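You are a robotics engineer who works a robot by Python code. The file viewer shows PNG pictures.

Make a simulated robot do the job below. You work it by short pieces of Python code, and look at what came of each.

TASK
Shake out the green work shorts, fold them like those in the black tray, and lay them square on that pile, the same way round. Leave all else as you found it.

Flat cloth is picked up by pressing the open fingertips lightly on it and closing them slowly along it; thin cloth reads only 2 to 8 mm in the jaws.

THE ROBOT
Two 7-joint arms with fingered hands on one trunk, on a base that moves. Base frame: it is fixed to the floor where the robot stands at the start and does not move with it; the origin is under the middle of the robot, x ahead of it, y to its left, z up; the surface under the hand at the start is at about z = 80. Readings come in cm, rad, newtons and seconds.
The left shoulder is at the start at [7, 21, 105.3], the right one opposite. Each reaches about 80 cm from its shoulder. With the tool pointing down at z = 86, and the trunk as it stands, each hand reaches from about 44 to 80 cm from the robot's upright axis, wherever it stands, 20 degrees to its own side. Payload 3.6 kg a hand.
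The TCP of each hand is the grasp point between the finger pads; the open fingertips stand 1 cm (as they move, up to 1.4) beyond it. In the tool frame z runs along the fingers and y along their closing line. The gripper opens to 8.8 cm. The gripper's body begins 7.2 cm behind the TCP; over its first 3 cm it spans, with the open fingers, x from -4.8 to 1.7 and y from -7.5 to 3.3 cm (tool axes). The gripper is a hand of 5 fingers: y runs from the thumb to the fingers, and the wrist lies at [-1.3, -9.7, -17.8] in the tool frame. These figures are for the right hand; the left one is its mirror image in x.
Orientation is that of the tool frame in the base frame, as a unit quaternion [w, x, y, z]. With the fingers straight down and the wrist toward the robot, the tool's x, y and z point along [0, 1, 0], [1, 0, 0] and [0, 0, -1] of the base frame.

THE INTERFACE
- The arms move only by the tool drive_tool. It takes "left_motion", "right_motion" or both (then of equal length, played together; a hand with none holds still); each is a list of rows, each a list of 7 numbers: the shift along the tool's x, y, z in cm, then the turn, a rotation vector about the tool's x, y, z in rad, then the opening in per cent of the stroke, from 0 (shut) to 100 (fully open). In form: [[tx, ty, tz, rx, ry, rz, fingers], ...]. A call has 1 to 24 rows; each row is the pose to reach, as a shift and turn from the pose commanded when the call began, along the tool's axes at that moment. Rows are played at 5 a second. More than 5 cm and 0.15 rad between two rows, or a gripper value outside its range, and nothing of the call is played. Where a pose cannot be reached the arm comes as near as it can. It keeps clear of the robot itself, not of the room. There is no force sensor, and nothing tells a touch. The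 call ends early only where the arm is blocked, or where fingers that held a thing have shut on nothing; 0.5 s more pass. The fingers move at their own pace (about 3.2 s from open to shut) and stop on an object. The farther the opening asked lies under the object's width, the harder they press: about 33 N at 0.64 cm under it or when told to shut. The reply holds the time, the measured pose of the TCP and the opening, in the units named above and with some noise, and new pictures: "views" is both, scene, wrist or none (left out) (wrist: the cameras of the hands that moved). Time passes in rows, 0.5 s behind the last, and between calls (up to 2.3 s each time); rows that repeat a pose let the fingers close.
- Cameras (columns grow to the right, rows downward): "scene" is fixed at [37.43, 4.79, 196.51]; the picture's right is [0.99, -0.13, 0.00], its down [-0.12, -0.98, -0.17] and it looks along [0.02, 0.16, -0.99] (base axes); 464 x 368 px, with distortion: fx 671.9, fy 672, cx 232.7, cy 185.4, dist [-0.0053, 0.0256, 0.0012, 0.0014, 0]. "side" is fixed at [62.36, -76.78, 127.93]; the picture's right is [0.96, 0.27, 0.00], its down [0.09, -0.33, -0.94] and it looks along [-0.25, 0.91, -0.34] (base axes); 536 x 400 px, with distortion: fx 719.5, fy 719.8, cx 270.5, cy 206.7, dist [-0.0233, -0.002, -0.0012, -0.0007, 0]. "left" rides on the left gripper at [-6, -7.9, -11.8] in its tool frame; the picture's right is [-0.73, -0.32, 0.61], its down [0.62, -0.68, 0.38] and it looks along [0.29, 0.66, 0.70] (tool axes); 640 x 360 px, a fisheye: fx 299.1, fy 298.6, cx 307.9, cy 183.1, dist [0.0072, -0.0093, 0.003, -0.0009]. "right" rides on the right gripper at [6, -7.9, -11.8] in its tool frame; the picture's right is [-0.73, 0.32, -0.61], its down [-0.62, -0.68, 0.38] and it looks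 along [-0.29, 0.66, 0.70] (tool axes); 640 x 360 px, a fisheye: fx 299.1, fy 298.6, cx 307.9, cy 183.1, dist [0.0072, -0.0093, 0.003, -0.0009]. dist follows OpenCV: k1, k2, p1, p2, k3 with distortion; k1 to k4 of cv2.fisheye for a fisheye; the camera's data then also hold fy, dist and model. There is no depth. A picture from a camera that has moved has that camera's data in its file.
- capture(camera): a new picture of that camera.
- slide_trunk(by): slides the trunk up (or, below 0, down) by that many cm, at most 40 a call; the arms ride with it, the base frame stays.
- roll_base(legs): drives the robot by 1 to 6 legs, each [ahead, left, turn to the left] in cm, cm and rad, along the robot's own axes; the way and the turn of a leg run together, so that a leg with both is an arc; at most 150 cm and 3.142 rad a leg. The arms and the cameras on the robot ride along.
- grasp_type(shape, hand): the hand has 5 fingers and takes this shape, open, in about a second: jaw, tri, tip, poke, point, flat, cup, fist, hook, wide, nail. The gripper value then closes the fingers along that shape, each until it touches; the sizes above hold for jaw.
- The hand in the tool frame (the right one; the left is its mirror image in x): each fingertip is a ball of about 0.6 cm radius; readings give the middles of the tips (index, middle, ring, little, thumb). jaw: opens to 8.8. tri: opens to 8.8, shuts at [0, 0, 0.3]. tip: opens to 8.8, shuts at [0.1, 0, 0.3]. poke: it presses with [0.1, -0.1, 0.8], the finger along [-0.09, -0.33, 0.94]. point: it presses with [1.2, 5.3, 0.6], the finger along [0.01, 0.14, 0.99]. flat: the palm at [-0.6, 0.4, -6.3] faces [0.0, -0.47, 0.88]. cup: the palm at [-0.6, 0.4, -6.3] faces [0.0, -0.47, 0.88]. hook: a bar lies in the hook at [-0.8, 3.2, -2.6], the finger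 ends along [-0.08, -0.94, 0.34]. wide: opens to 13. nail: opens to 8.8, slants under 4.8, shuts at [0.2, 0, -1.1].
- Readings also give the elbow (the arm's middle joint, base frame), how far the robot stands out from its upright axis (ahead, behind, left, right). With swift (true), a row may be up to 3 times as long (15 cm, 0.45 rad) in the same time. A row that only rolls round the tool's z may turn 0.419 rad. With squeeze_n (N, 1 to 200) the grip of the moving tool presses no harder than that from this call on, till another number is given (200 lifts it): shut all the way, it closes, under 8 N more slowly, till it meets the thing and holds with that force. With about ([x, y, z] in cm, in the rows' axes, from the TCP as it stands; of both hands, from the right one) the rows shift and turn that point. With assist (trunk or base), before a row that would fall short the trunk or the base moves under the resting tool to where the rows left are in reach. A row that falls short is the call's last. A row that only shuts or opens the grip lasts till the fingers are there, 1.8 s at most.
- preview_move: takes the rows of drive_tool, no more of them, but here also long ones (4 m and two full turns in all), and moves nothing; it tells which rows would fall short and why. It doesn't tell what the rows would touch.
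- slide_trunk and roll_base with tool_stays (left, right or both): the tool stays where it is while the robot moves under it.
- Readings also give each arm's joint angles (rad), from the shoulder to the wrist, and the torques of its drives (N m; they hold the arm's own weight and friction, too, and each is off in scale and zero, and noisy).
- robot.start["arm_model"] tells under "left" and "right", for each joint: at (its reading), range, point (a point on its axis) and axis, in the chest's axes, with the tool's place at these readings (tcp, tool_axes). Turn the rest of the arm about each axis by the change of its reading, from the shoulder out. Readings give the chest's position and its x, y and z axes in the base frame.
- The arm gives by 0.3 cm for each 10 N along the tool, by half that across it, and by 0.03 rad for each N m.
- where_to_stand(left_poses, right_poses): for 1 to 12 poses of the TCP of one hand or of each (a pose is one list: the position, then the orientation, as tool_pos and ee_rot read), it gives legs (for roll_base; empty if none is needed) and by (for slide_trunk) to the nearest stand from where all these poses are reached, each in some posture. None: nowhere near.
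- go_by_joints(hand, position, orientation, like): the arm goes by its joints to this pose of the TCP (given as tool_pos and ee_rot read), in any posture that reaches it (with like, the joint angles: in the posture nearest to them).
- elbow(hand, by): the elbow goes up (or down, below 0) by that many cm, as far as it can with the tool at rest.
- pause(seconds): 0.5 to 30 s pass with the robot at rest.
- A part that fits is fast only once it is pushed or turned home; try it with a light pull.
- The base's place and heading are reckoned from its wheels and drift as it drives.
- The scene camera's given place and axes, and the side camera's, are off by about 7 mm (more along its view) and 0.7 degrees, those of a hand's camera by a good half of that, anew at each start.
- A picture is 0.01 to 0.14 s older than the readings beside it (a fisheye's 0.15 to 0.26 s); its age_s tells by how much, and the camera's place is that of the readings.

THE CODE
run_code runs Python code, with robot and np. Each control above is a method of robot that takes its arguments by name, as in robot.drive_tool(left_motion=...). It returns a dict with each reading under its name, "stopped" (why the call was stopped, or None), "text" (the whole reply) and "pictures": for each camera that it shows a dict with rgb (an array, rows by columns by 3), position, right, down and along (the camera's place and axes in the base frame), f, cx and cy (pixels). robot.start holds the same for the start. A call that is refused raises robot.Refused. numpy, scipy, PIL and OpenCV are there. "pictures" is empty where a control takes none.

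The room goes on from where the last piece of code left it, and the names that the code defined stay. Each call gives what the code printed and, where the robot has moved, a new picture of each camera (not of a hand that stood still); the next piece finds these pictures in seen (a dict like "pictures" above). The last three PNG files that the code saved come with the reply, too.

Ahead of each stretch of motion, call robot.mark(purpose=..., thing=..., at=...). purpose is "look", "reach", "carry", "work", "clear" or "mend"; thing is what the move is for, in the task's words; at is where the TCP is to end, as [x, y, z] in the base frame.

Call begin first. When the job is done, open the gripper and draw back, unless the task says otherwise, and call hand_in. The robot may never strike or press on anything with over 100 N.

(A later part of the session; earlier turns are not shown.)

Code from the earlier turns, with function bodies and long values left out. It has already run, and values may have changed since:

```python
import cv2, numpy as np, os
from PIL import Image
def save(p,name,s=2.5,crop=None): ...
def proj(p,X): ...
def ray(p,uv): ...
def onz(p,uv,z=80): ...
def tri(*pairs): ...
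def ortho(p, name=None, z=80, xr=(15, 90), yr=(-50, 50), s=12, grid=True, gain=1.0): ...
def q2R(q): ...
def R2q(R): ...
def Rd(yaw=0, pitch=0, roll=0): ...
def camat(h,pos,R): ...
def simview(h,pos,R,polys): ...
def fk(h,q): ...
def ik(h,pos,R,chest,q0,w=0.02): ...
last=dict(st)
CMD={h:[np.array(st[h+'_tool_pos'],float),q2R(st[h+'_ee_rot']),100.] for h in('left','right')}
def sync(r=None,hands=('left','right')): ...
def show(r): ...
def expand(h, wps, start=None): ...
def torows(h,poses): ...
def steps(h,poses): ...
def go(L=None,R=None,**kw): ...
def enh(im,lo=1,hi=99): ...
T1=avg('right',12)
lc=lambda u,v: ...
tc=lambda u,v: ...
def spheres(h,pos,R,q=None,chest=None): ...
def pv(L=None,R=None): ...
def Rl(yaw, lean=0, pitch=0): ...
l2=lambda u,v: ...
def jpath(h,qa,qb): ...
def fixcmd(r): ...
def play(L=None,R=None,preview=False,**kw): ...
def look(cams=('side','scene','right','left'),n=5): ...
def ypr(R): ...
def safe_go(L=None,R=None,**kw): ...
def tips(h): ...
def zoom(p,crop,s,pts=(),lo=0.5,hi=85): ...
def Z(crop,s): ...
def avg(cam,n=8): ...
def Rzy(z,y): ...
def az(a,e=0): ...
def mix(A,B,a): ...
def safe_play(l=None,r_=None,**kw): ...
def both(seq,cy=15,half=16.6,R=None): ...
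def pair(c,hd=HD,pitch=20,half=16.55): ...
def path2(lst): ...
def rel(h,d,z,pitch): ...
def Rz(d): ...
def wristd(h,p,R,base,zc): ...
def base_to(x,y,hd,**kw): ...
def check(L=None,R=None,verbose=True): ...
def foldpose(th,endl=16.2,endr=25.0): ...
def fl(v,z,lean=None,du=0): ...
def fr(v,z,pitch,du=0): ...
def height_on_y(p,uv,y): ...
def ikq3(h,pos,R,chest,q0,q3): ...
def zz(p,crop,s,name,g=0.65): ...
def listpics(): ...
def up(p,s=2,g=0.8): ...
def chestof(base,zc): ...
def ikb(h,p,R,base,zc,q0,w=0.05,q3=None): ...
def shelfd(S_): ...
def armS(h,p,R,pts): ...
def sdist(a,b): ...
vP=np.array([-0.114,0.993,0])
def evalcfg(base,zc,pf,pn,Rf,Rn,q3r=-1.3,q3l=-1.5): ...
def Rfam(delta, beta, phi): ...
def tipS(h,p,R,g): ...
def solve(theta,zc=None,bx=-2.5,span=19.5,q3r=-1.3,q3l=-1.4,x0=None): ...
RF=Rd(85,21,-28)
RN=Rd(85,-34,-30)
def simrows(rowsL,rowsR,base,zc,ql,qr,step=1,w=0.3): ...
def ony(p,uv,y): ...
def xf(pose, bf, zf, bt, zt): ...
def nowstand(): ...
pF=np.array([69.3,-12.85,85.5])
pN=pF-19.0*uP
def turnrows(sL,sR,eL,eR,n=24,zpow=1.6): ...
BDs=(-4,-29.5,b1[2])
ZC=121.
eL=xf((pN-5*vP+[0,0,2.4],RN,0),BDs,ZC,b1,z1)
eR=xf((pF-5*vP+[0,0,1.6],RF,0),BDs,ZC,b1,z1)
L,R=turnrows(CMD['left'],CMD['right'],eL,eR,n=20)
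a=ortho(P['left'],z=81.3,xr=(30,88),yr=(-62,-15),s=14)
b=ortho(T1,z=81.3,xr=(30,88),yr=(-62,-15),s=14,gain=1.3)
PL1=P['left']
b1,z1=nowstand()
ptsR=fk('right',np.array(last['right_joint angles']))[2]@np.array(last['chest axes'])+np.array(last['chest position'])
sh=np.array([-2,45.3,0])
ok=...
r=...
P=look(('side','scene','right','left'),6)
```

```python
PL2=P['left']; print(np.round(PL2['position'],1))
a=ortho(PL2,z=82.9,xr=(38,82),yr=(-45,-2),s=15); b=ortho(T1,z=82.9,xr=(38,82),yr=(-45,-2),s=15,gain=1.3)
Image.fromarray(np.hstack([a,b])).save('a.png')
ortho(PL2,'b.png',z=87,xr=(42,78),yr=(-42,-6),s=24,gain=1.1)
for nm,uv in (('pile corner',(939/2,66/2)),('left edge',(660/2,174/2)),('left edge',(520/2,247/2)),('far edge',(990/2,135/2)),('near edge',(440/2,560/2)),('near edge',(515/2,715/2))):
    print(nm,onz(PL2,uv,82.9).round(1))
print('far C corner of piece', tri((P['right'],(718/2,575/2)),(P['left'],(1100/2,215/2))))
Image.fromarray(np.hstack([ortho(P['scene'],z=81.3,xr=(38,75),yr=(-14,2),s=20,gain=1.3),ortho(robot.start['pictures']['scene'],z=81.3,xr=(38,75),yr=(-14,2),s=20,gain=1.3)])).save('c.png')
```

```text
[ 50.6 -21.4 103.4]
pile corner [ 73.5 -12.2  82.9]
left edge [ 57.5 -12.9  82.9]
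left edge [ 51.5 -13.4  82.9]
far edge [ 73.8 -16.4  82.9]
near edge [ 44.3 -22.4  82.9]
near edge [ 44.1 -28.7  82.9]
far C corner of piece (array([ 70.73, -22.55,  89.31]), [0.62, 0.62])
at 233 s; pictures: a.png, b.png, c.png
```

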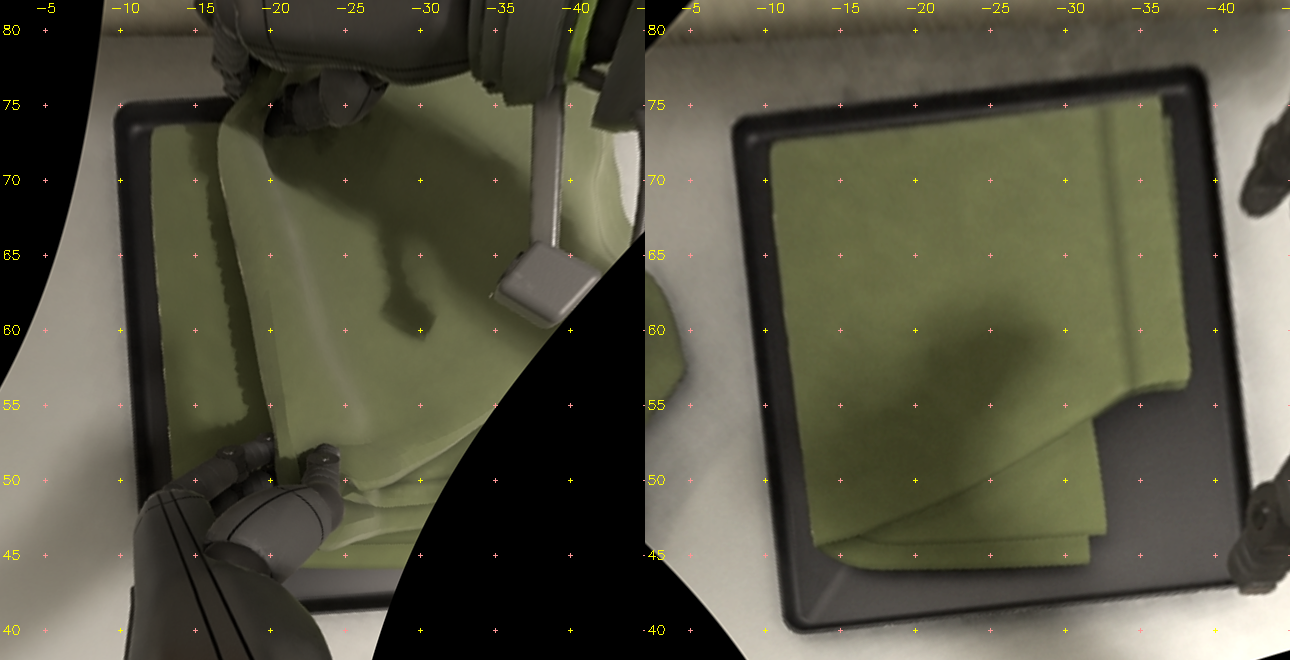

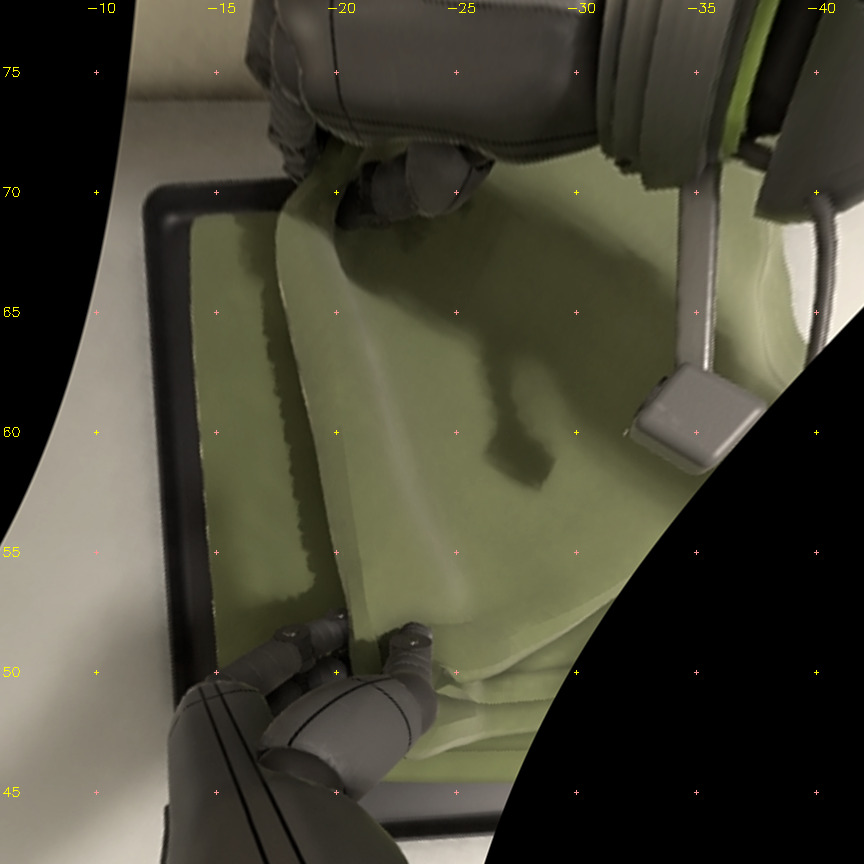

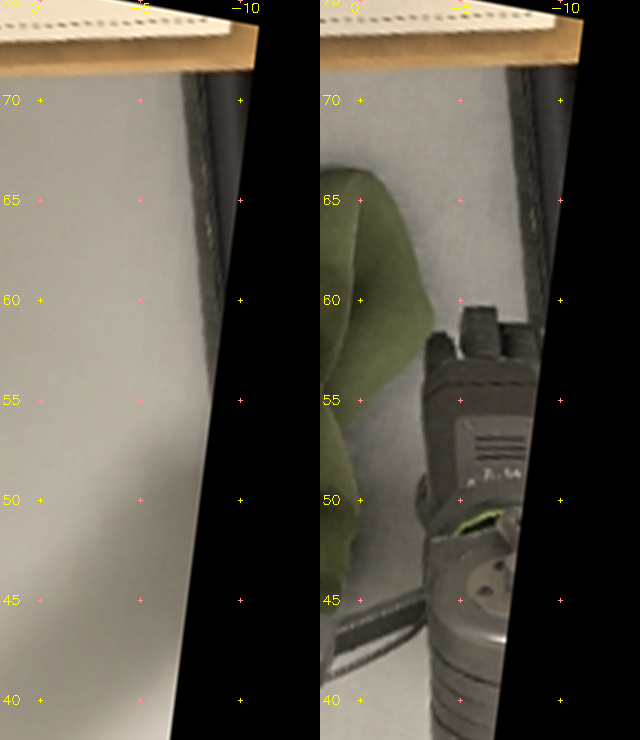

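```python
K=np.array([73.5,-12.2,0]); uQ=az(3.3,0); vQ=az(93.3,0)
tF=K-4.1*uQ-2.2*vQ+[0,0,85.9]; tN=K-23.05*uQ-2.0*vQ+[0,0,86.0]; print(tF,tN)
robot.mark(purpose='carry',thing='folded green work shorts',at=tF.round(1).tolist())
r=safe_go(L=[(tN,Rd(83,-30,-28),0,7)],R=[(tF,Rd(82,13,-27),0,7)])
P=look(('side','scene','right','left'),6)
ortho(P['left'],'a.png',z=82.9,xr=(38,82),yr=(-42,-2),s=20,gain=1.1)
ortho(P['left'],'b.png',z=86,xr=(38,82),yr=(-42,-2),s=20,gain=1.1)
```

```text
[ 69.53343941 -14.63236451  85.9       ] [ 50.60334918 -15.52353445  86.        ]
left shelf min 10.8 at row 1 body over table 4.1 ikerr 0.00
right shelf min 3.5 at row 7 body over table 8.3 ikerr 0.00
arm-arm [5, 6, 6, 6, 6, 6, 6]
{'left': (7, (np.float64(0.99), 0.013)), 'right': (7, (np.float64(0.77), 0.022))}
every row is in reach
left fingertips at the last pose, as now bent (base frame): [[51.5, -14.7, 85.5], [49.9, -15.0, 85.0], [48.5, -15.4, 84.8], [46.9, -15.1, 85.1], [50.6, -16.3, 86.3]]
right fingertips at the last pose, as now bent (base frame): [[69.8, -13.6, 85.8], [70.6, -14.2, 86.3], [71.5, -15.0, 86.9], [72.2, -15.4, 88.5], [69.0, -14.8, 85.5]]
t 235.5 stopped: None
left [50.63, -15.57, 86.07] cmd [ 50.6  -15.52  86.  ] angerr 0.003 w 0.43 q [1.208, 0.005, -1.632, 1.22, 0.857, -1.192, 2.569] elb [17.9, 1.8, 110.3] tq [12.42, -1.14, 4.47, 1.02, -0.19, -0.2, -0.07]
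right [69.52, -14.78, 86.03] cmd [ 69.53 -14.63  85.9 ] angerr 0.002 w 0.23 q [1.374, 0.538, -2.023, 0.934, -0.469, 0.082, 1.639] elb [42.6, -44.8, 114.7] tq [14.5, -0.14, 4.83, -0.65, 0.45, -0.29, 0.13]
chest [-3.59, -31.68, 121.32] base [-3.94, -31.93, 0.52]
at 236 s; pictures: scene, right, left, side, a.png, b.png
```

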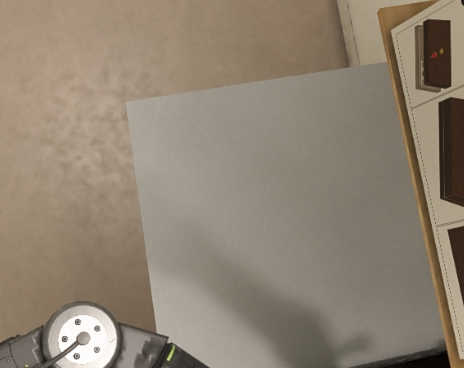

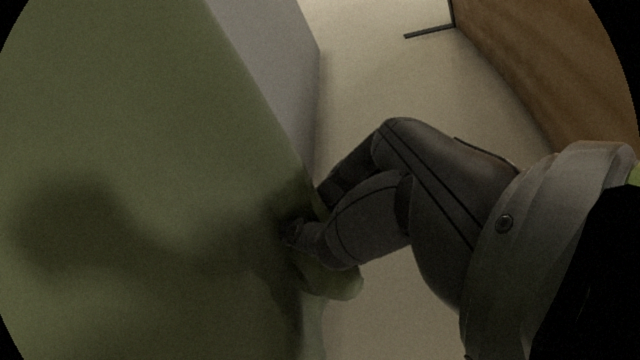

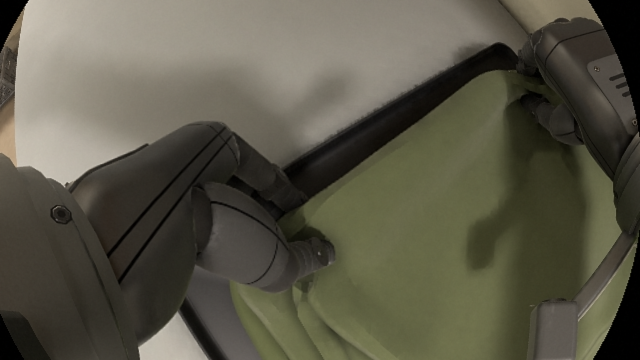

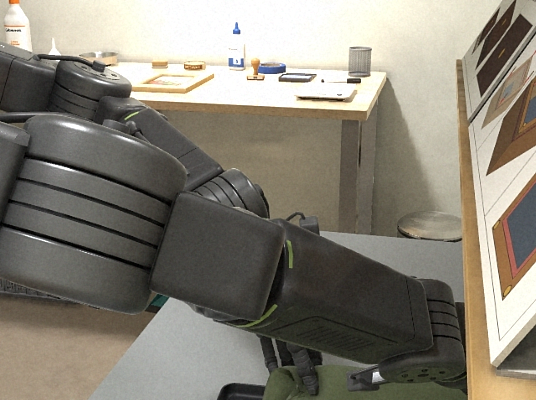

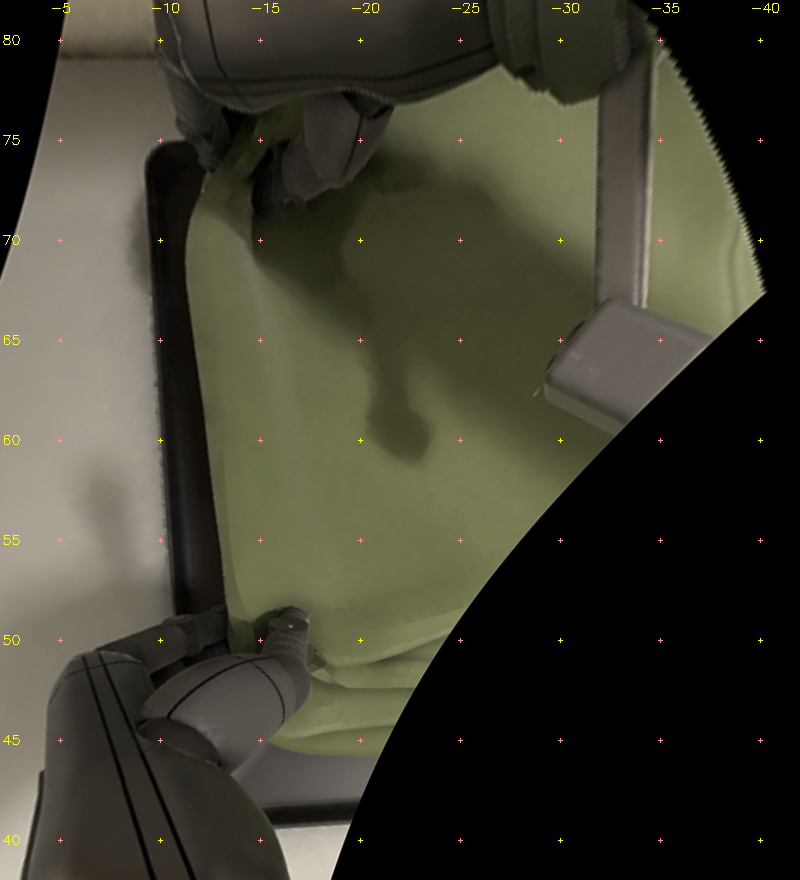

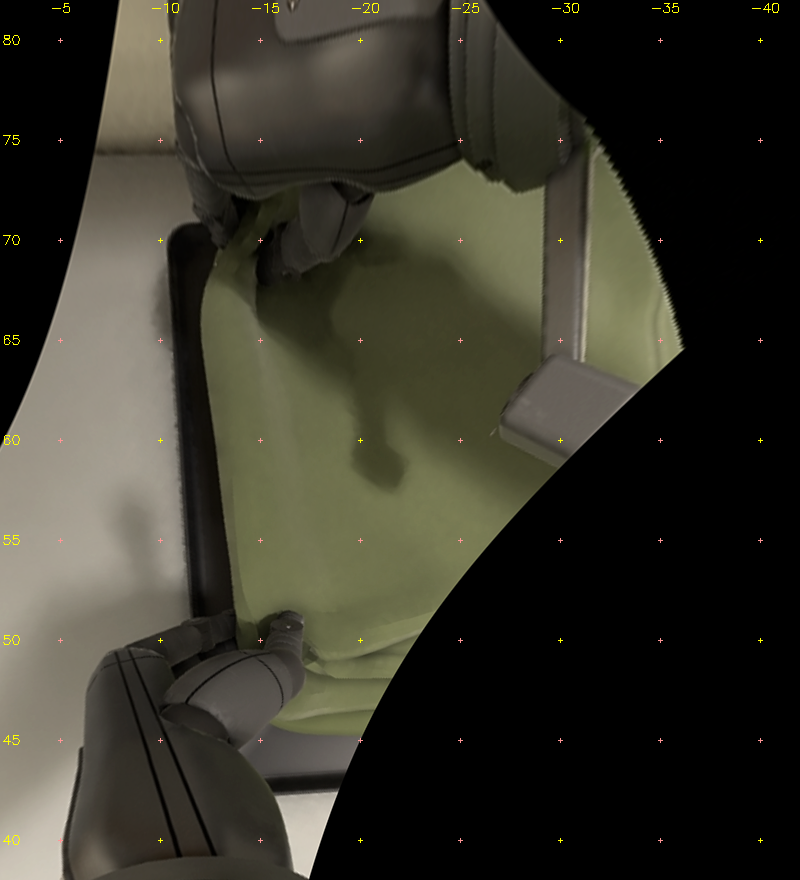

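```python
Lw=[(tN+0.8*vQ,None,42,5),(tN+4*vQ+[0,0,0.8],None,50,3),(tN+5.5*vQ+[-1,0,5],Rd(80,-28,-26),50,3),((47,-9,98),Rd(72,-22,-22),50,6),((45,-10,104),Rd(66,-18,-18),50,6)]
Rw=[(tF+1.3*vQ+[0,0,0.1],None,38,5),(tF+3.2*vQ+[0,0,0.5],Rd(81,14,-27),42,3),(tF+3.0*vQ+[-0.8,0,4.0],Rd(74,27,-27),45,3),((61,-19,92.5),Rd(58,30,-20),45,6),((52,-31,95),Rd(40,22,-12),45,6)]
l=expand('left',Lw); r_=expand('right',Rw); b1,z1=nowstand()
simrows(l,r_,b1,z1,np.array(last['left_joint angles']),np.array(last['right_joint angles']),step=2)
p=play(l,r_,preview=True)
```

```text
1 L [ 51. -15.  86.] [ 1.2   0.01 -1.63  1.21  0.86 -1.18  2.56] 0.0 R [ 70. -14.  86.] [ 1.35  0.5  -2.    0.88 -0.47  0.1   1.63] 0.0 shelf 3.4 arm 6.0 d 19.0
3 L [ 51. -15.  86.] [ 1.2   0.02 -1.63  1.22  0.86 -1.18  2.55] 0.0 R [ 69. -14.  86.] [ 1.35  0.49 -2.01  0.87 -0.47  0.1   1.64] 0.0 shelf 3.4 arm 5.9 d 19.0
5 L [ 51. -15.  86.] [ 1.21  0.03 -1.63  1.22  0.86 -1.18  2.55] 0.0 R [ 69. -13.  86.] [ 1.35  0.47 -2.01  0.85 -0.46  0.1   1.64] 0.0 shelf 3.4 arm 5.9 d 19.0
7 L [ 50. -13.  87.] [ 1.22  0.08 -1.62  1.25  0.88 -1.17  2.52] 0.0 R [ 69. -12.  86.] [ 1.36  0.44 -2.03  0.83 -0.45  0.08  1.66] 0.0 shelf 3.3 arm 5.9 d 19.0
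9 L [ 50. -11.  88.] [ 1.25  0.13 -1.61  1.3   0.91 -1.19  2.48] 0.0 R [ 69. -12.  88.] [ 1.35  0.48 -1.98  0.93 -0.45 -0.02  1.67] 0.0 shelf 3.4 arm 5.7 d 19.1
11 L [ 49. -10.  91.] [ 1.31  0.18 -1.6   1.37  0.96 -1.25  2.42] 0.0 R [ 69. -12.  90.] [ 1.3   0.58 -1.83  1.1  -0.52 -0.19  1.69] 0.0 shelf 4.2 arm 5.5 d 19.4
13 L [ 49. -10.  93.] [ 1.36  0.2  -1.59  1.44  0.99 -1.3   2.37] 0.0 R [ 66. -14.  91.] [ 1.37  0.69 -1.94  1.35 -0.37 -0.38  1.64] 0.0 shelf 5.6 arm 5.4 d 18.2
15 L [48. -9. 96.] [ 1.4   0.23 -1.58  1.49  1.03 -1.35  2.32] 0.0 R [ 64. -17.  92.] [ 1.4   0.79 -1.97  1.56 -0.29 -0.54  1.62] 0.0 shelf 7.1 arm 6.4 d 17.8
17 L [47. -9. 98.] [ 1.45  0.25 -1.57  1.54  1.06 -1.39  2.26] 0.0 R [ 61. -19.  92.] [ 1.42  0.88 -1.98  1.74 -0.25 -0.68  1.6 ] 0.0 shelf 7.1 arm 8.1 d 18.1
19 L [ 46.  -9. 100.] [ 1.54  0.25 -1.62  1.57  1.13 -1.39  2.25] 0.0 R [ 58. -23.  93.] [ 1.46  1.01 -2.01  1.95 -0.14 -0.8   1.55] 0.0 shelf 7.4 arm 10.4 d 19.2
21 L [ 46. -10. 102.] [ 1.62  0.25 -1.66  1.6   1.2  -1.39  2.23] 0.0 R [ 55. -27.  94.] [ 1.5   1.13 -2.04  2.13 -0.05 -0.91  1.51] 0.0 shelf 8.0 arm 12.9 d 21.2
23 L [ 45. -10. 104.] [ 1.71  0.25 -1.7   1.62  1.27 -1.39  2.2 ] 0.0 R [ 52. -31.  95.] [ 1.53  1.27 -2.05  2.29  0.02 -1.    1.48] 0.0 shelf 9.1 arm 15.3 d 23.9
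{'left': (23, (np.float64(1.53), 0.035)), 'right': (23, (np.float64(2.53), 0.086))}
every row is in reach
left fingertips at the last pose, as now bent (base frame): [[45.6, -9.3, 103.4], [44.5, -9.1, 103.2], [42.9, -9.0, 103.1], [41.7, -8.2, 103.8], [44.8, -10.7, 104.1]]
right fingertips at the last pose, as now bent (base frame): [[52.9, -30.3, 95.1], [53.1, -31.4, 95.2], [53.4, -32.7, 95.4], [53.7, -33.8, 96.7], [51.4, -30.8, 94.7]]
at 238 s; pictures: scene, side
```

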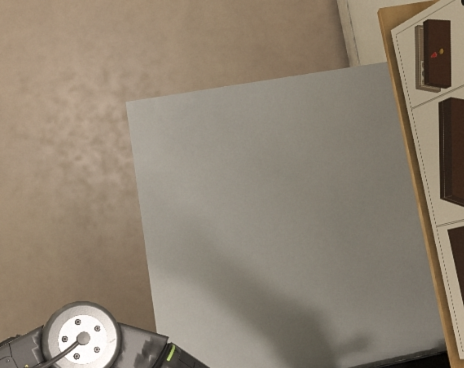

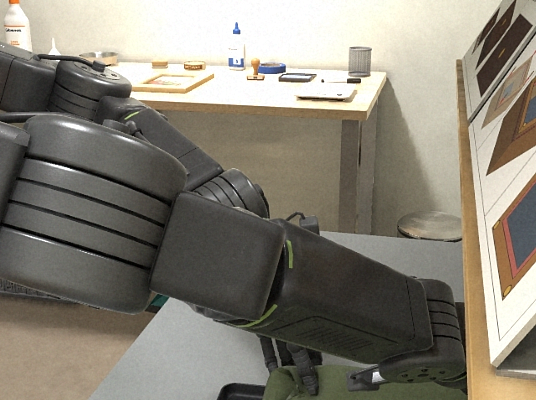

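```python
Lw=[(tN+0.8*vQ,None,42,5),(tN+4*vQ+[0,0,0.8],None,50,3),(tN+5.5*vQ+[-1,0,5],Rd(80,-28,-26),50,3),((46.5,-10,98),Rd(70,-26,-22),50,6),((44,-14,105),Rd(58,-22,-18),50,7)]
Rw=[(tF+1.3*vQ+[0,0,0.1],None,38,5),(tF+3.2*vQ+[0,0,0.5],Rd(81,14,-27),42,3),(tF+3.0*vQ+[-0.8,0,4.0],Rd(74,27,-27),45,3),((61,-20,92.5),Rd(58,30,-20),45,6),((51,-39,98),Rd(30,12,-10),45,7)]
robot.mark(purpose='clear',thing='folded green work shorts',at=[51,-39,98])
r=safe_go(L=Lw,R=Rw)
P=look(('side','scene','right','left'),8)
ortho(P['left'],'a.png',z=85,xr=(36,82),yr=(-47,-3),s=20,gain=1.1)
ortho(P['right'],'b.png',z=85,xr=(36,82),yr=(-47,-3),s=20,gain=1.4)
```

```text
left shelf min 10.5 at row 11 body over table 4.1 ikerr 0.00
right shelf min 3.3 at row 8 body over table 8.4 ikerr 0.00
arm-arm [6, 6, 6, 6, 6, 6, 6, 6, 6, 6, 6, 5, 6, 6, 7, 8, 8, 9, 10, 12, 13, 14, 15, 17]
{'left': (24, (np.float64(1.53), 0.037)), 'right': (24, (np.float64(3.17), 0.086))}
every row is in reach
left fingertips at the last pose, as now bent (base frame): [[44.7, -13.4, 104.3], [43.6, -13.1, 104.2], [42.0, -12.8, 104.1], [40.9, -11.8, 104.7], [43.7, -14.7, 105.1]]
right fingertips at the last pose, as now bent (base frame): [[52.0, -38.4, 97.9], [52.0, -39.6, 98.0], [52.1, -40.9, 98.3], [52.5, -42.0, 99.6], [50.4, -38.7, 97.8]]
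t 243.5 stopped: None
left [44.08, -14.03, 105.01] cmd [ 44. -14. 105.] angerr 0.003 w 4.31 q [1.859, 0.185, -1.822, 1.641, 1.478, -1.222, 2.143] elb [15.9, 7.2, 129.4] tq [13.11, 1.66, 5.48, -1.06, -0.41, 0.12, -0.01]
right [50.93, -38.97, 97.98] cmd [ 51. -39.  98.] angerr 0.004 w 3.89 q [1.726, 1.552, -2.053, 2.405, 0.438, -1.037, 1.183] elb [30.6, -71.4, 120.5] tq [5.71, -0.22, 6.22, 0.85, -0.23, 0.2, 0.06]
chest [-3.6, -31.68, 121.31] base [-3.94, -31.93, 0.52]
at 244 s; pictures: scene, right, left, side, a.png, b.png
```

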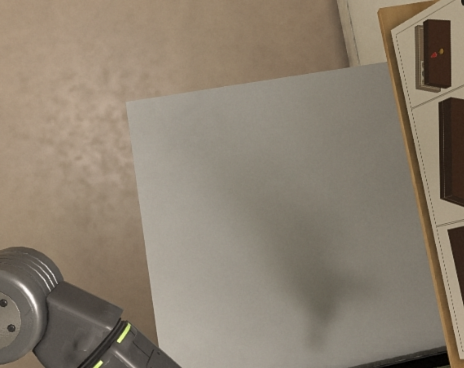

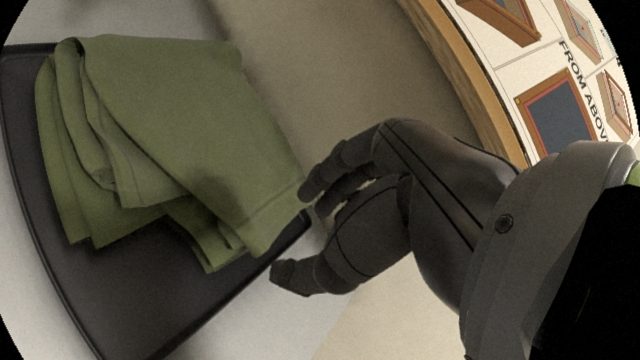

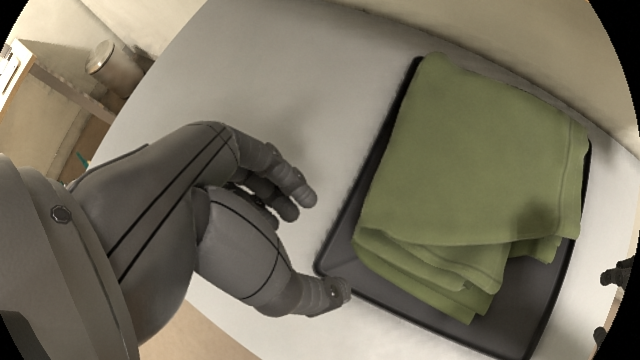

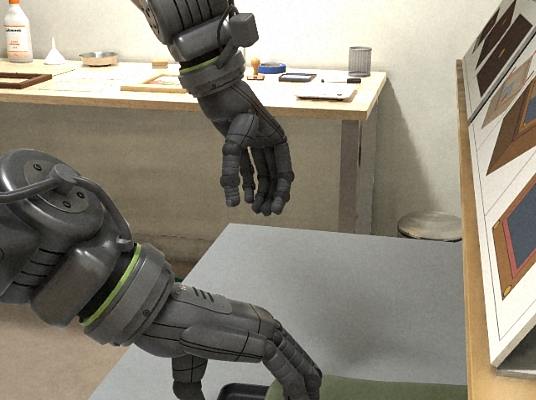

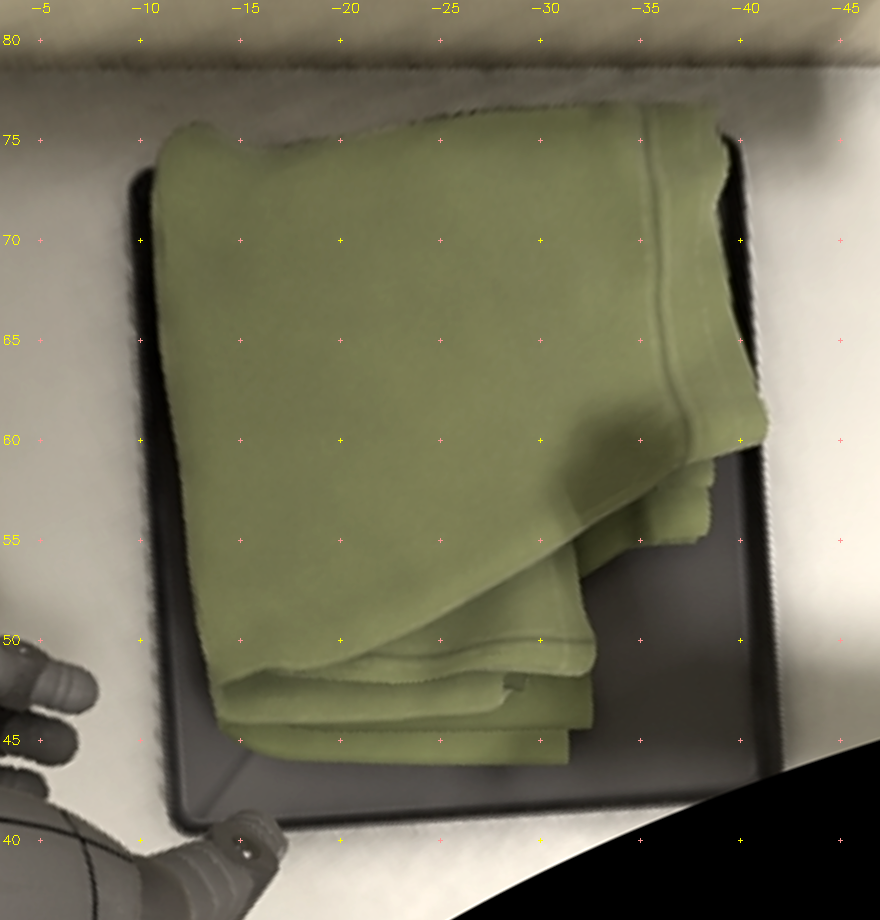

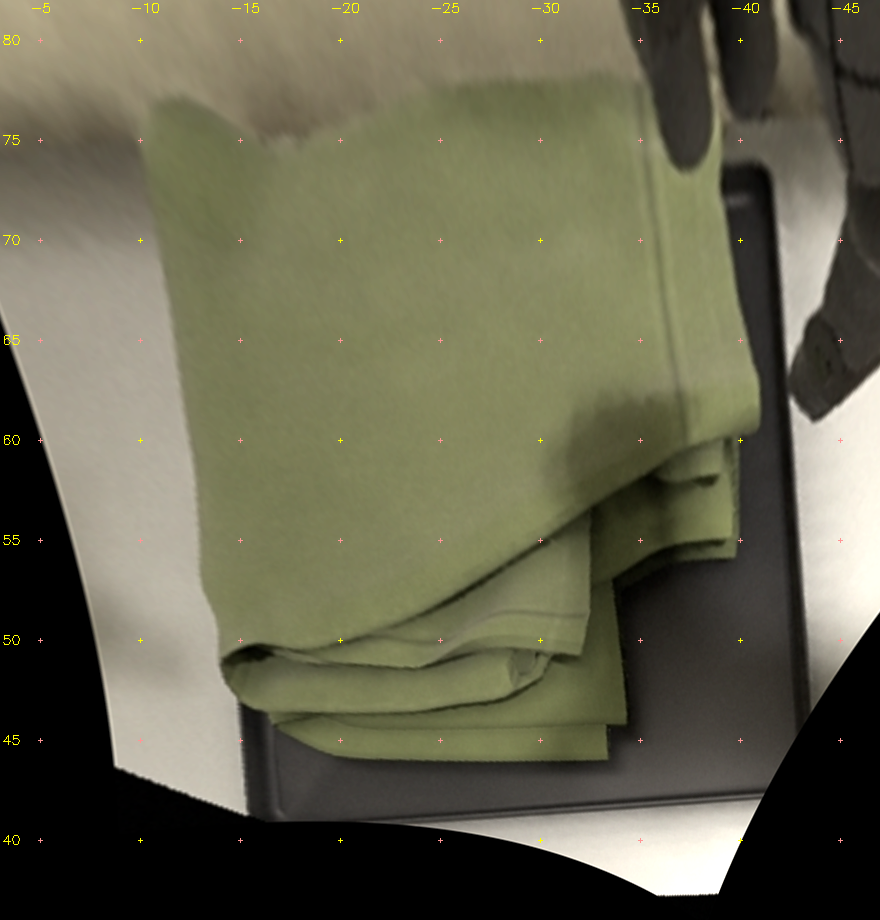

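```python
PF=P
def uvo(p,xy,z=85): return proj(p,np.array([xy[0],xy[1],z]))
def uv_(X): d=np.array(X)[:2]-K[:2]; return np.array([-(d@uQ[:2]),-(d@vQ[:2])]).round(1)
for nm,a_,b_ in (('top waist near corner',(59.8,-41.2),(60.3,-40.9)),('waistband seam near',(58.9,-37.3),(59.6,-37.3)),('inner waist near',(57.8,-38.6),(57.8,-38.8)),('pile waist near',(54.9,-38.3),(55.0,-39.5)),
                 ('seam far',(76.8,-35.2),(78.0,-34.9)),('fold far corner',(75.6,-12.0),(77.0,-11.5)),('fold near top',(47.9,-14.0),(48.9,-14.1)),('inner hem corner',(48.3,-32.4),(49.3,-32.1)),('outer hem corner',(46.8,-28.3),(47.3,-28.8)),
                 ('pile hem corner',(45.6,-32.6),(45.8,-34.3)),('lower hem corner',(43.9,-31.4),(44.0,-33.4))):
    X,e=tri((P['left'],uvo(P['left'],a_)),(P['right'],uvo(P['right'],b_))); print('%-22s'%nm,X.round(1),'u,v',uv_(X),e)
zz(P['left'],(330,30,620,345),4,'a.png',g=0.9)
zz(P['right'],(10,20,330,290),4,'b.png',g=0.9)
```

```text
top waist near corner  [ 59.5 -40.8  85.7] u,v [15.6 27.7] [0.04, 0.04]
waistband seam near    [ 58.8 -37.2  85.5] u,v [16.1 24.1] [0.2, 0.2]
inner waist near       [ 57.9 -38.8  84.8] u,v [17.1 25.6] [0.06, 0.06]
pile waist near        [ 55.6 -39.4  83.8] u,v [19.5 26.1] [0.39, 0.39]
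seam far               [ 76.2 -34.9  85.8] u,v [-1.4 22.8] [0.15, 0.15]
fold far corner        [ 75.4 -12.2  85.6] u,v [-1.9  0.2] [0.32, 0.32]
fold near top          [ 48.3 -14.2  85.2] u,v [25.2  0.5] [0.48, 0.48]
inner hem corner       [ 48.5 -32.2  86. ] u,v [26.1 18.5] [0.34, 0.34]
outer hem corner       [ 47.1 -28.6  84.7] u,v [27.3 14.8] [0.33, 0.33]
pile hem corner        [ 46.1 -33.8  82.9] u,v [28.6 20. ] [0.49, 0.49]
lower hem corner       [ 44.3 -32.7  82.3] u,v [30.4 18.8] [0.48, 0.48]
at 244 s; pictures: a.png, b.png
```

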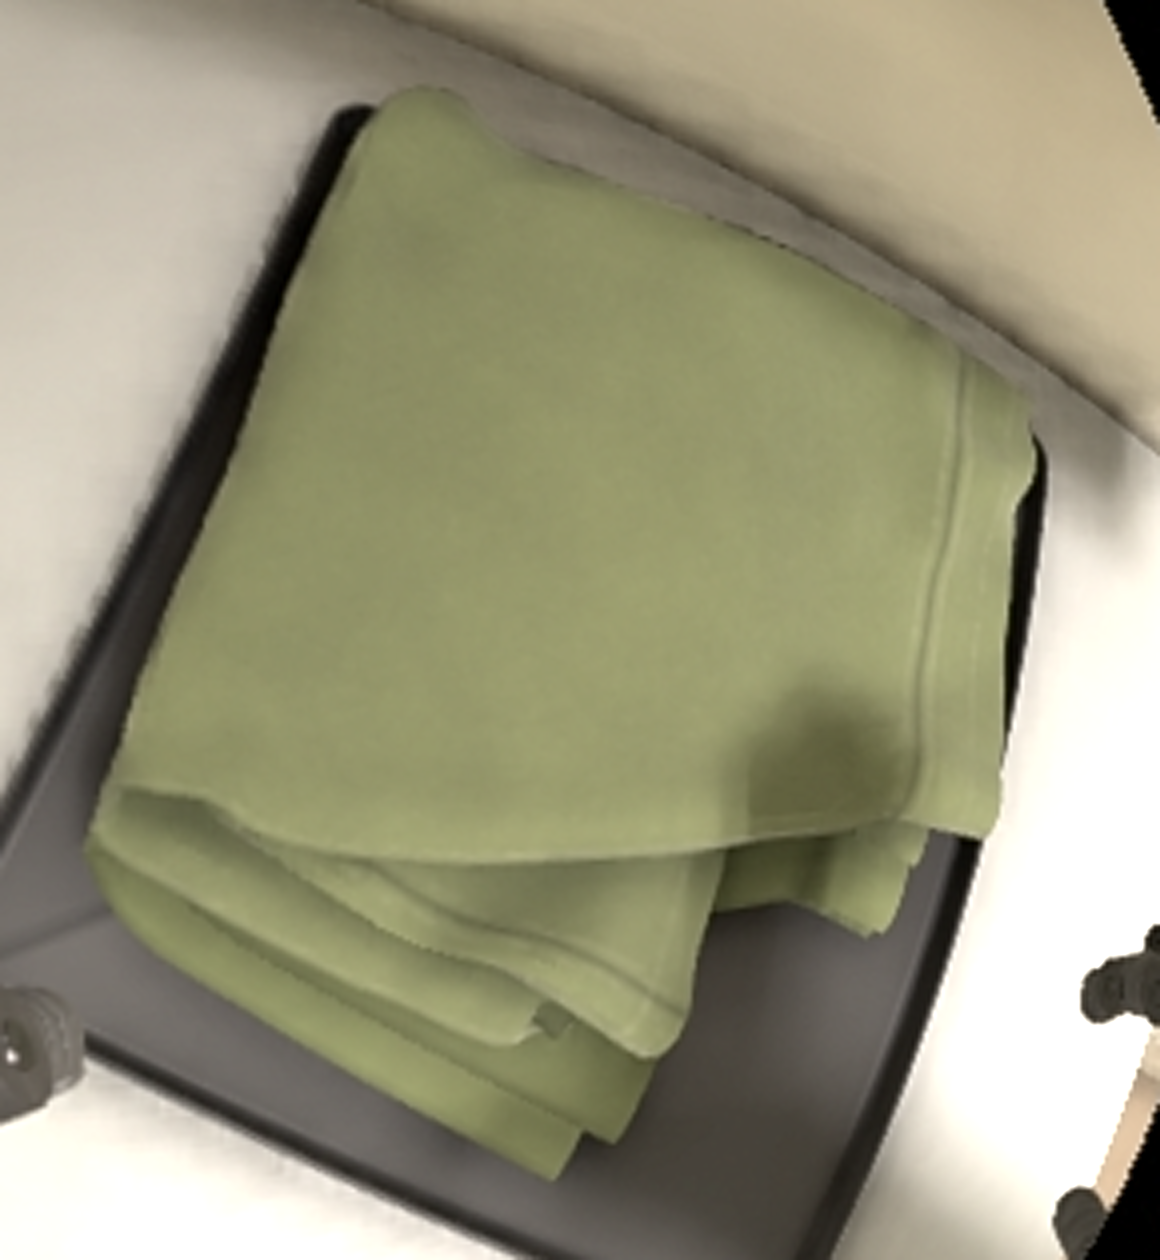

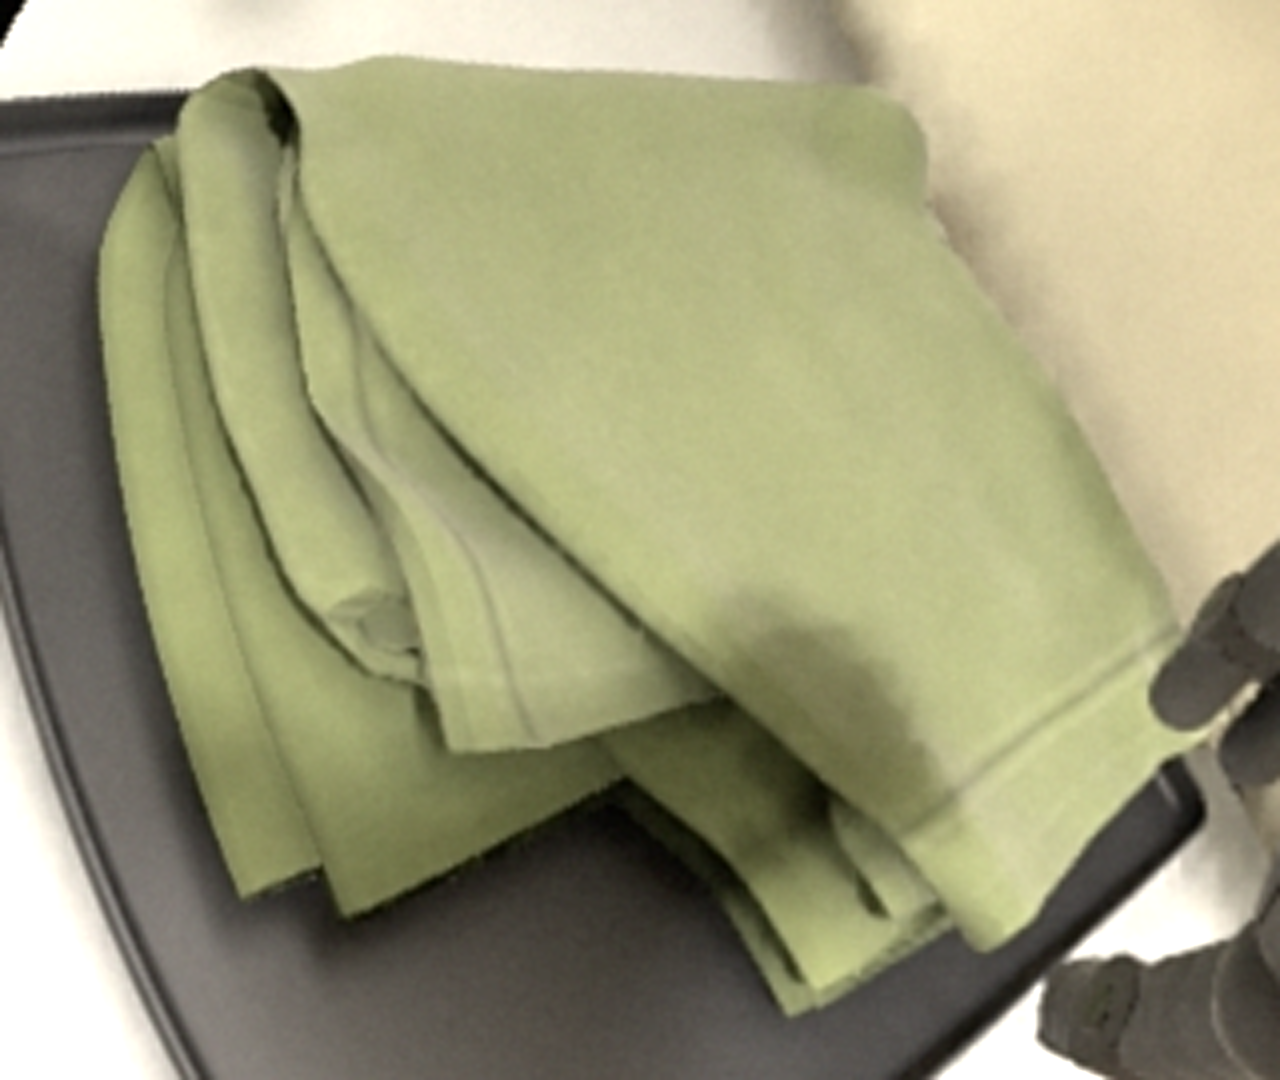

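```python
RL=Rd(3,12); RR=Rd(8,11)
gL=np.array([49.2,-17.3,84.9]); gR=np.array([59.3,-36.5,84.45])
robot.mark(purpose='reach',thing='near edge of the folded green work shorts (to square them on the pile)',at=gR.tolist())
r=safe_go(L=[(gL+[0,0,6],RL,44,10)],R=[(gR+[0,0,6],RR,55,10)])
P=look(('side','scene','right','left'),8)
def mk(im,pts,z,xr,yr,s):
    for p_ in pts: cv2.circle(im,(int((yr[1]-p_[1])*s),int((xr[1]-p_[0])*s)),int(0.6*s),(255,0,0),1)
    return im
pts=tipS('left',gL,RL,44)+tipS('right',gR,RR,55)
xr,yr=(40,70),(-45,-8)
Image.fromarray(mk(ortho(P['left'],z=84.8,xr=xr,yr=yr,s=26,gain=1.1),pts,85,xr,yr,26)).save('a.png')
Image.fromarray(mk(ortho(P['right'],z=84.8,xr=xr,yr=yr,s=26,gain=1.4),pts,85,xr,yr,26)).save('b.png')
```

```text
left shelf min 12.7 at row 5 body over table 13.7 ikerr 0.00
right shelf min 7.7 at row 2 body over table 13.1 ikerr 0.00
arm-arm [16, 15, 14, 12, 10, 9, 8, 8, 8, 8]
{'left': (10, (np.float64(1.54), 0.118)), 'right': (10, (np.float64(1.15), 0.039))}
every row is in reach
left fingertips at the last pose, as now bent (base frame): [[51.9, -17.6, 91.2], [51.9, -16.2, 91.2], [51.7, -14.9, 91.5], [51.6, -13.6, 92.5], [46.3, -17.4, 90.1]]
right fingertips at the last pose, as now bent (base frame): [[61.6, -35.6, 90.7], [61.8, -37.0, 90.6], [62.1, -38.4, 91.0], [62.2, -39.7, 92.0], [56.7, -36.8, 89.8]]
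t 246.8 stopped: None
left [49.23, -17.22, 90.98] cmd [ 49.2 -17.3  90.9] angerr 0.004 w 3.99 q [1.55, 0.024, -2.039, 1.538, 0.553, -0.888, 1.637] elb [19.2, 3.7, 119.7] tq [13.43, 0.59, 5.76, -0.46, -0.47, 0.13, -0.03]
right [59.28, -36.45, 90.49] cmd [ 59.3  -36.5   90.45] angerr 0.003 w 4.7 q [1.567, 1.203, -2.089, 1.977, 0.367, -1.004, 1.731] elb [37.9, -63.9, 120.1] tq [8.76, -0.09, 6.8, 0.38, -0.2, 0.02, 0.04]
chest [-3.59, -31.71, 121.63] base [-3.94, -31.93, 0.52]
at 247 s; pictures: scene, right, left, side, a.png, b.png
```

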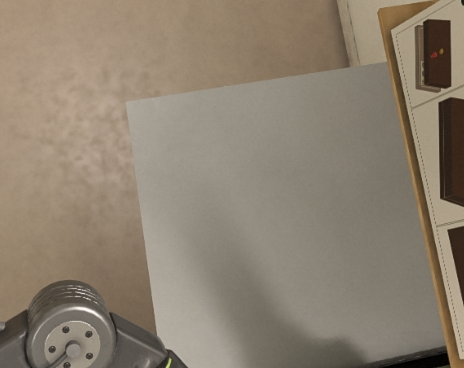

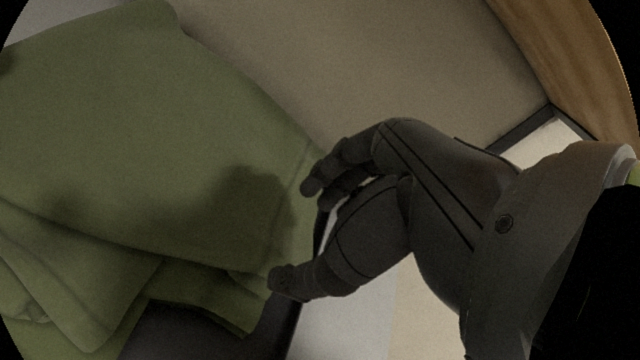

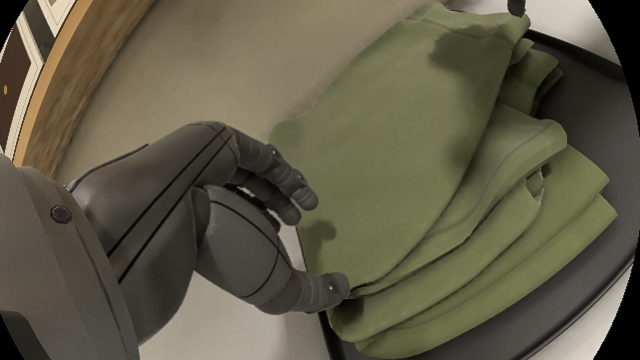

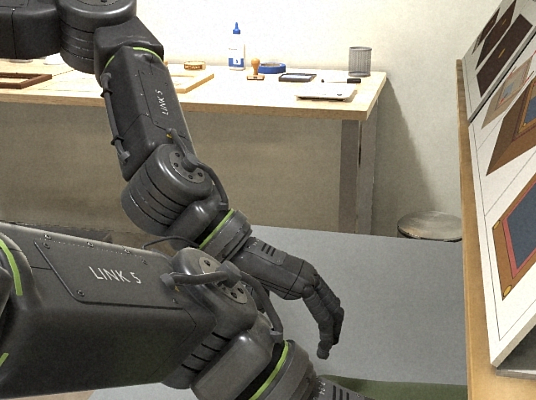

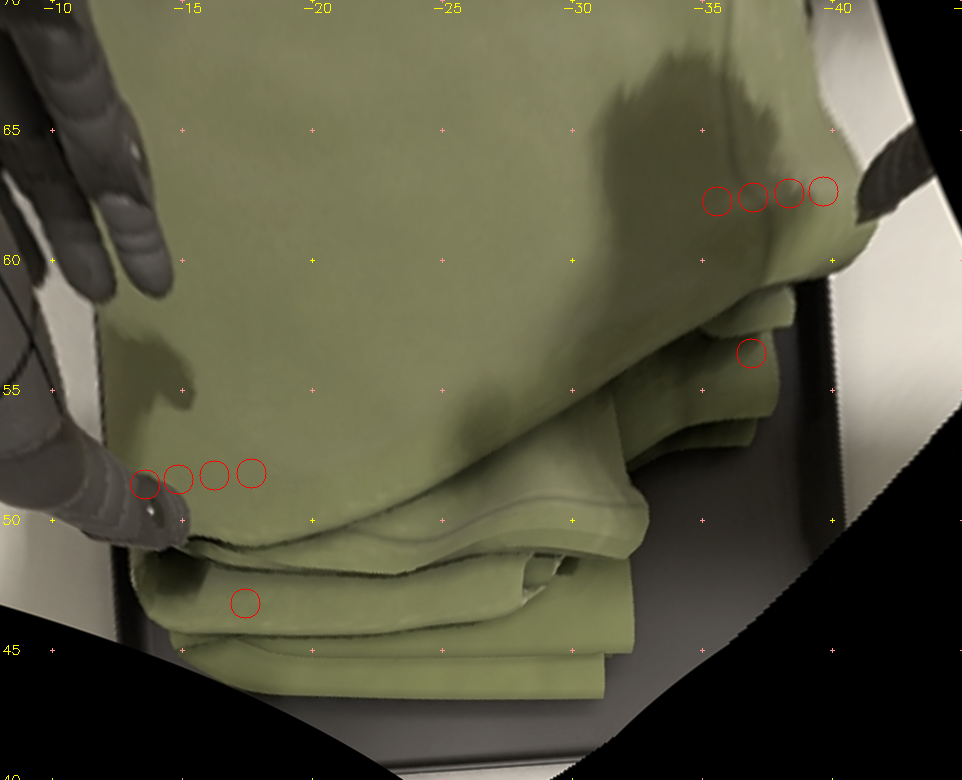

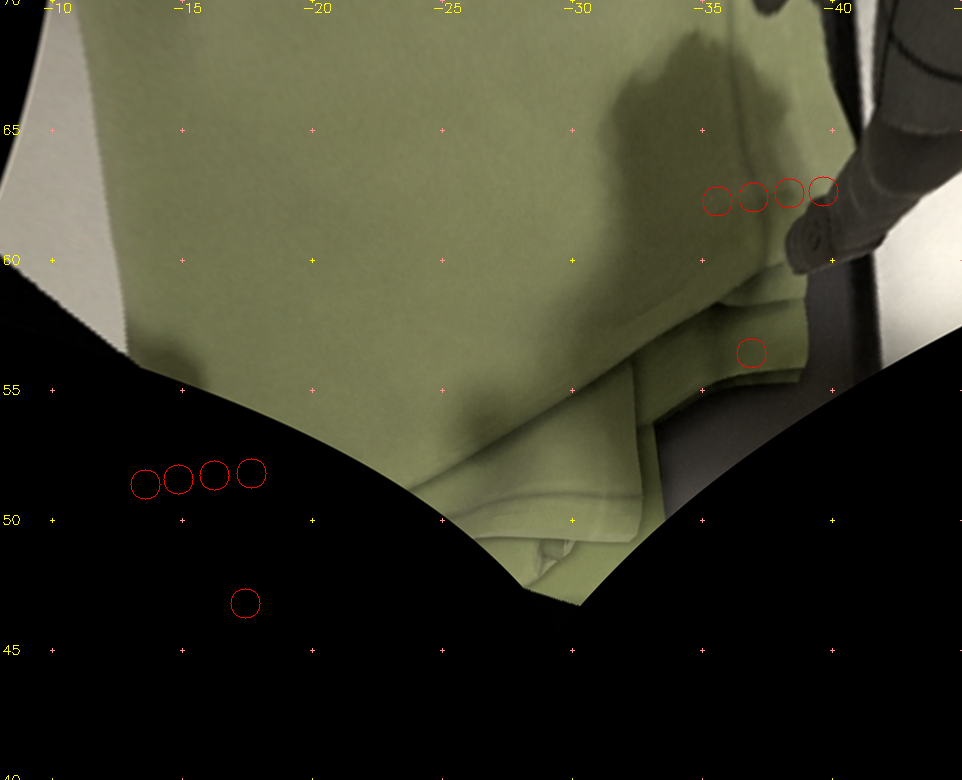

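```python
for nm,a_,b_,c_,d_ in (('pile waist corner',(54.0,-37.7),(55.8,-39.0),(54.9,-38.3),(55.0,-39.5)),('inner waist corner',(57.3,-38.5),(58.5,-38.9),(57.8,-38.6),(57.8,-38.8)),('pile notch',(52.3,-32.1),(53.7,-33.1),None,None),('inner hem',(48.6,-32.2),(49.2,-32.3),(48.3,-32.4),(49.3,-32.1))):
    prs=[(P['left'],uvo(P['left'],a_,84.8)),(P['right'],uvo(P['right'],b_,84.8))]
    if c_: prs+=[(PF['left'],uvo(PF['left'],c_)),(PF['right'],uvo(PF['right'],d_))]
    print(nm,tri(*prs),tri(*prs[:2]))
print('pile hem corner',tri((P['left'],uvo(P['left'],(44.8,-32.4),84.8)),(PF['left'],uvo(PF['left'],(45.6,-32.6)))),tri((P['left'],uvo(P['left'],(44.8,-32.4),84.8)),(PL1,uvo(PL1,(45.7,-30.6),81.3))))
```

```text
pile waist corner (array([ 56.05, -39.6 ,  83.06]), [0.38, 0.52, 0.56, 0.37]) (array([ 57.37, -40.72,  81.21]), [0.15, 0.15])
inner waist corner (array([ 58.17, -38.93,  84.49]), [0.36, 0.45, 0.17, 0.11]) (array([ 59.26, -39.76,  83.26]), [0.28, 0.28])
pile notch (array([ 54.47, -33.37,  82.22]), [0.12, 0.12]) (array([ 54.47, -33.37,  82.22]), [0.12, 0.12])
inner hem (array([ 48.78, -32.24,  85.14]), [0.35, 0.41, 0.51, 0.4]) (array([ 49.11, -32.44,  84.12]), [0.17, 0.17])
pile hem corner (array([ 45.68, -33.83,  82.17]), [0.01, 0.01]) (array([ 45.7 , -32.97,  83.52]), [0.48, 0.48])
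at 247 s; pictures: none, as the robot has not moved
```

```python
gL=np.array([49.2,-17.3,84.8]); gR=np.array([59.4,-36.5,84.3])
eL=gL+1.1*az(3,0)+[0,0,0.0]; eR=gR+1.9*az(8,0)+[0,0,-0.15]
r=safe_go(L=[(gL+[0,0,1.2],None,44,3),(gL,None,44,2),(eL,None,8,8),(None,None,0,5),(eL+[-0.3,0,1.0],None,0,2)],
          R=[(gR+[0,0,1.2],None,55,3),(gR,None,55,2),(eR,None,4,8),(None,None,0,5),(eR+[-0.3,0,1.0],None,0,2)],squeeze_n=10)
P=look(('side','scene','right','left'),8)
zz(P['left'],(230,0,640,360),3,'a.png',g=0.9)
zz(P['right'],(0,0,410,360),3,'b.png',g=0.9)
```

```text
left shelf min 16.0 at row 1 body over table 7.6 ikerr 0.00
right shelf min 9.5 at row 1 body over table 6.8 ikerr 0.00
arm-arm [8, 8, 8, 8, 8, 8, 8, 9, 9, 9, 9, 9, 9, 9, 9, 9, 9, 9, 9, 9]
{'left': (20, (np.float64(1.63), 0.0)), 'right': (20, (np.float64(1.65), 0.0))}
every row is in reach
left fingertips at the last pose, as now bent (base frame): [[52.6, -17.6, 86.1], [52.4, -16.2, 86.1], [52.3, -14.8, 86.4], [52.3, -13.5, 87.4], [47.4, -17.4, 85.1]]
right fingertips at the last pose, as now bent (base frame): [[63.8, -35.3, 85.4], [64.0, -36.7, 85.4], [64.1, -38.1, 85.7], [64.3, -39.3, 86.8], [58.0, -36.6, 84.4]]
t 252.0 stopped: None
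left [49.98, -17.14, 85.85] cmd [ 50.   -17.24  85.8 ] angerr 0.004 w 0.56 q [1.388, 0.007, -2.005, 1.403, 0.445, -0.853, 1.588] elb [18.8, 2.8, 114.5] tq [12.69, -1.27, 5.08, 0.33, -0.35, -0.02, 0.0]
right [60.92, -36.12, 85.19] cmd [ 60.98 -36.24  85.15] angerr 0.003 w 1.04 q [1.463, 1.1, -2.115, 1.812, 0.278, -0.911, 1.847] elb [39.3, -61.3, 118.1] tq [9.73, 1.61, 5.57, 0.27, -0.01, -0.11, 0.06]
chest [-3.58, -31.69, 121.29] base [-3.94, -31.93, 0.52]
at 252 s; pictures: scene, right, left, side, a.png, b.png
```

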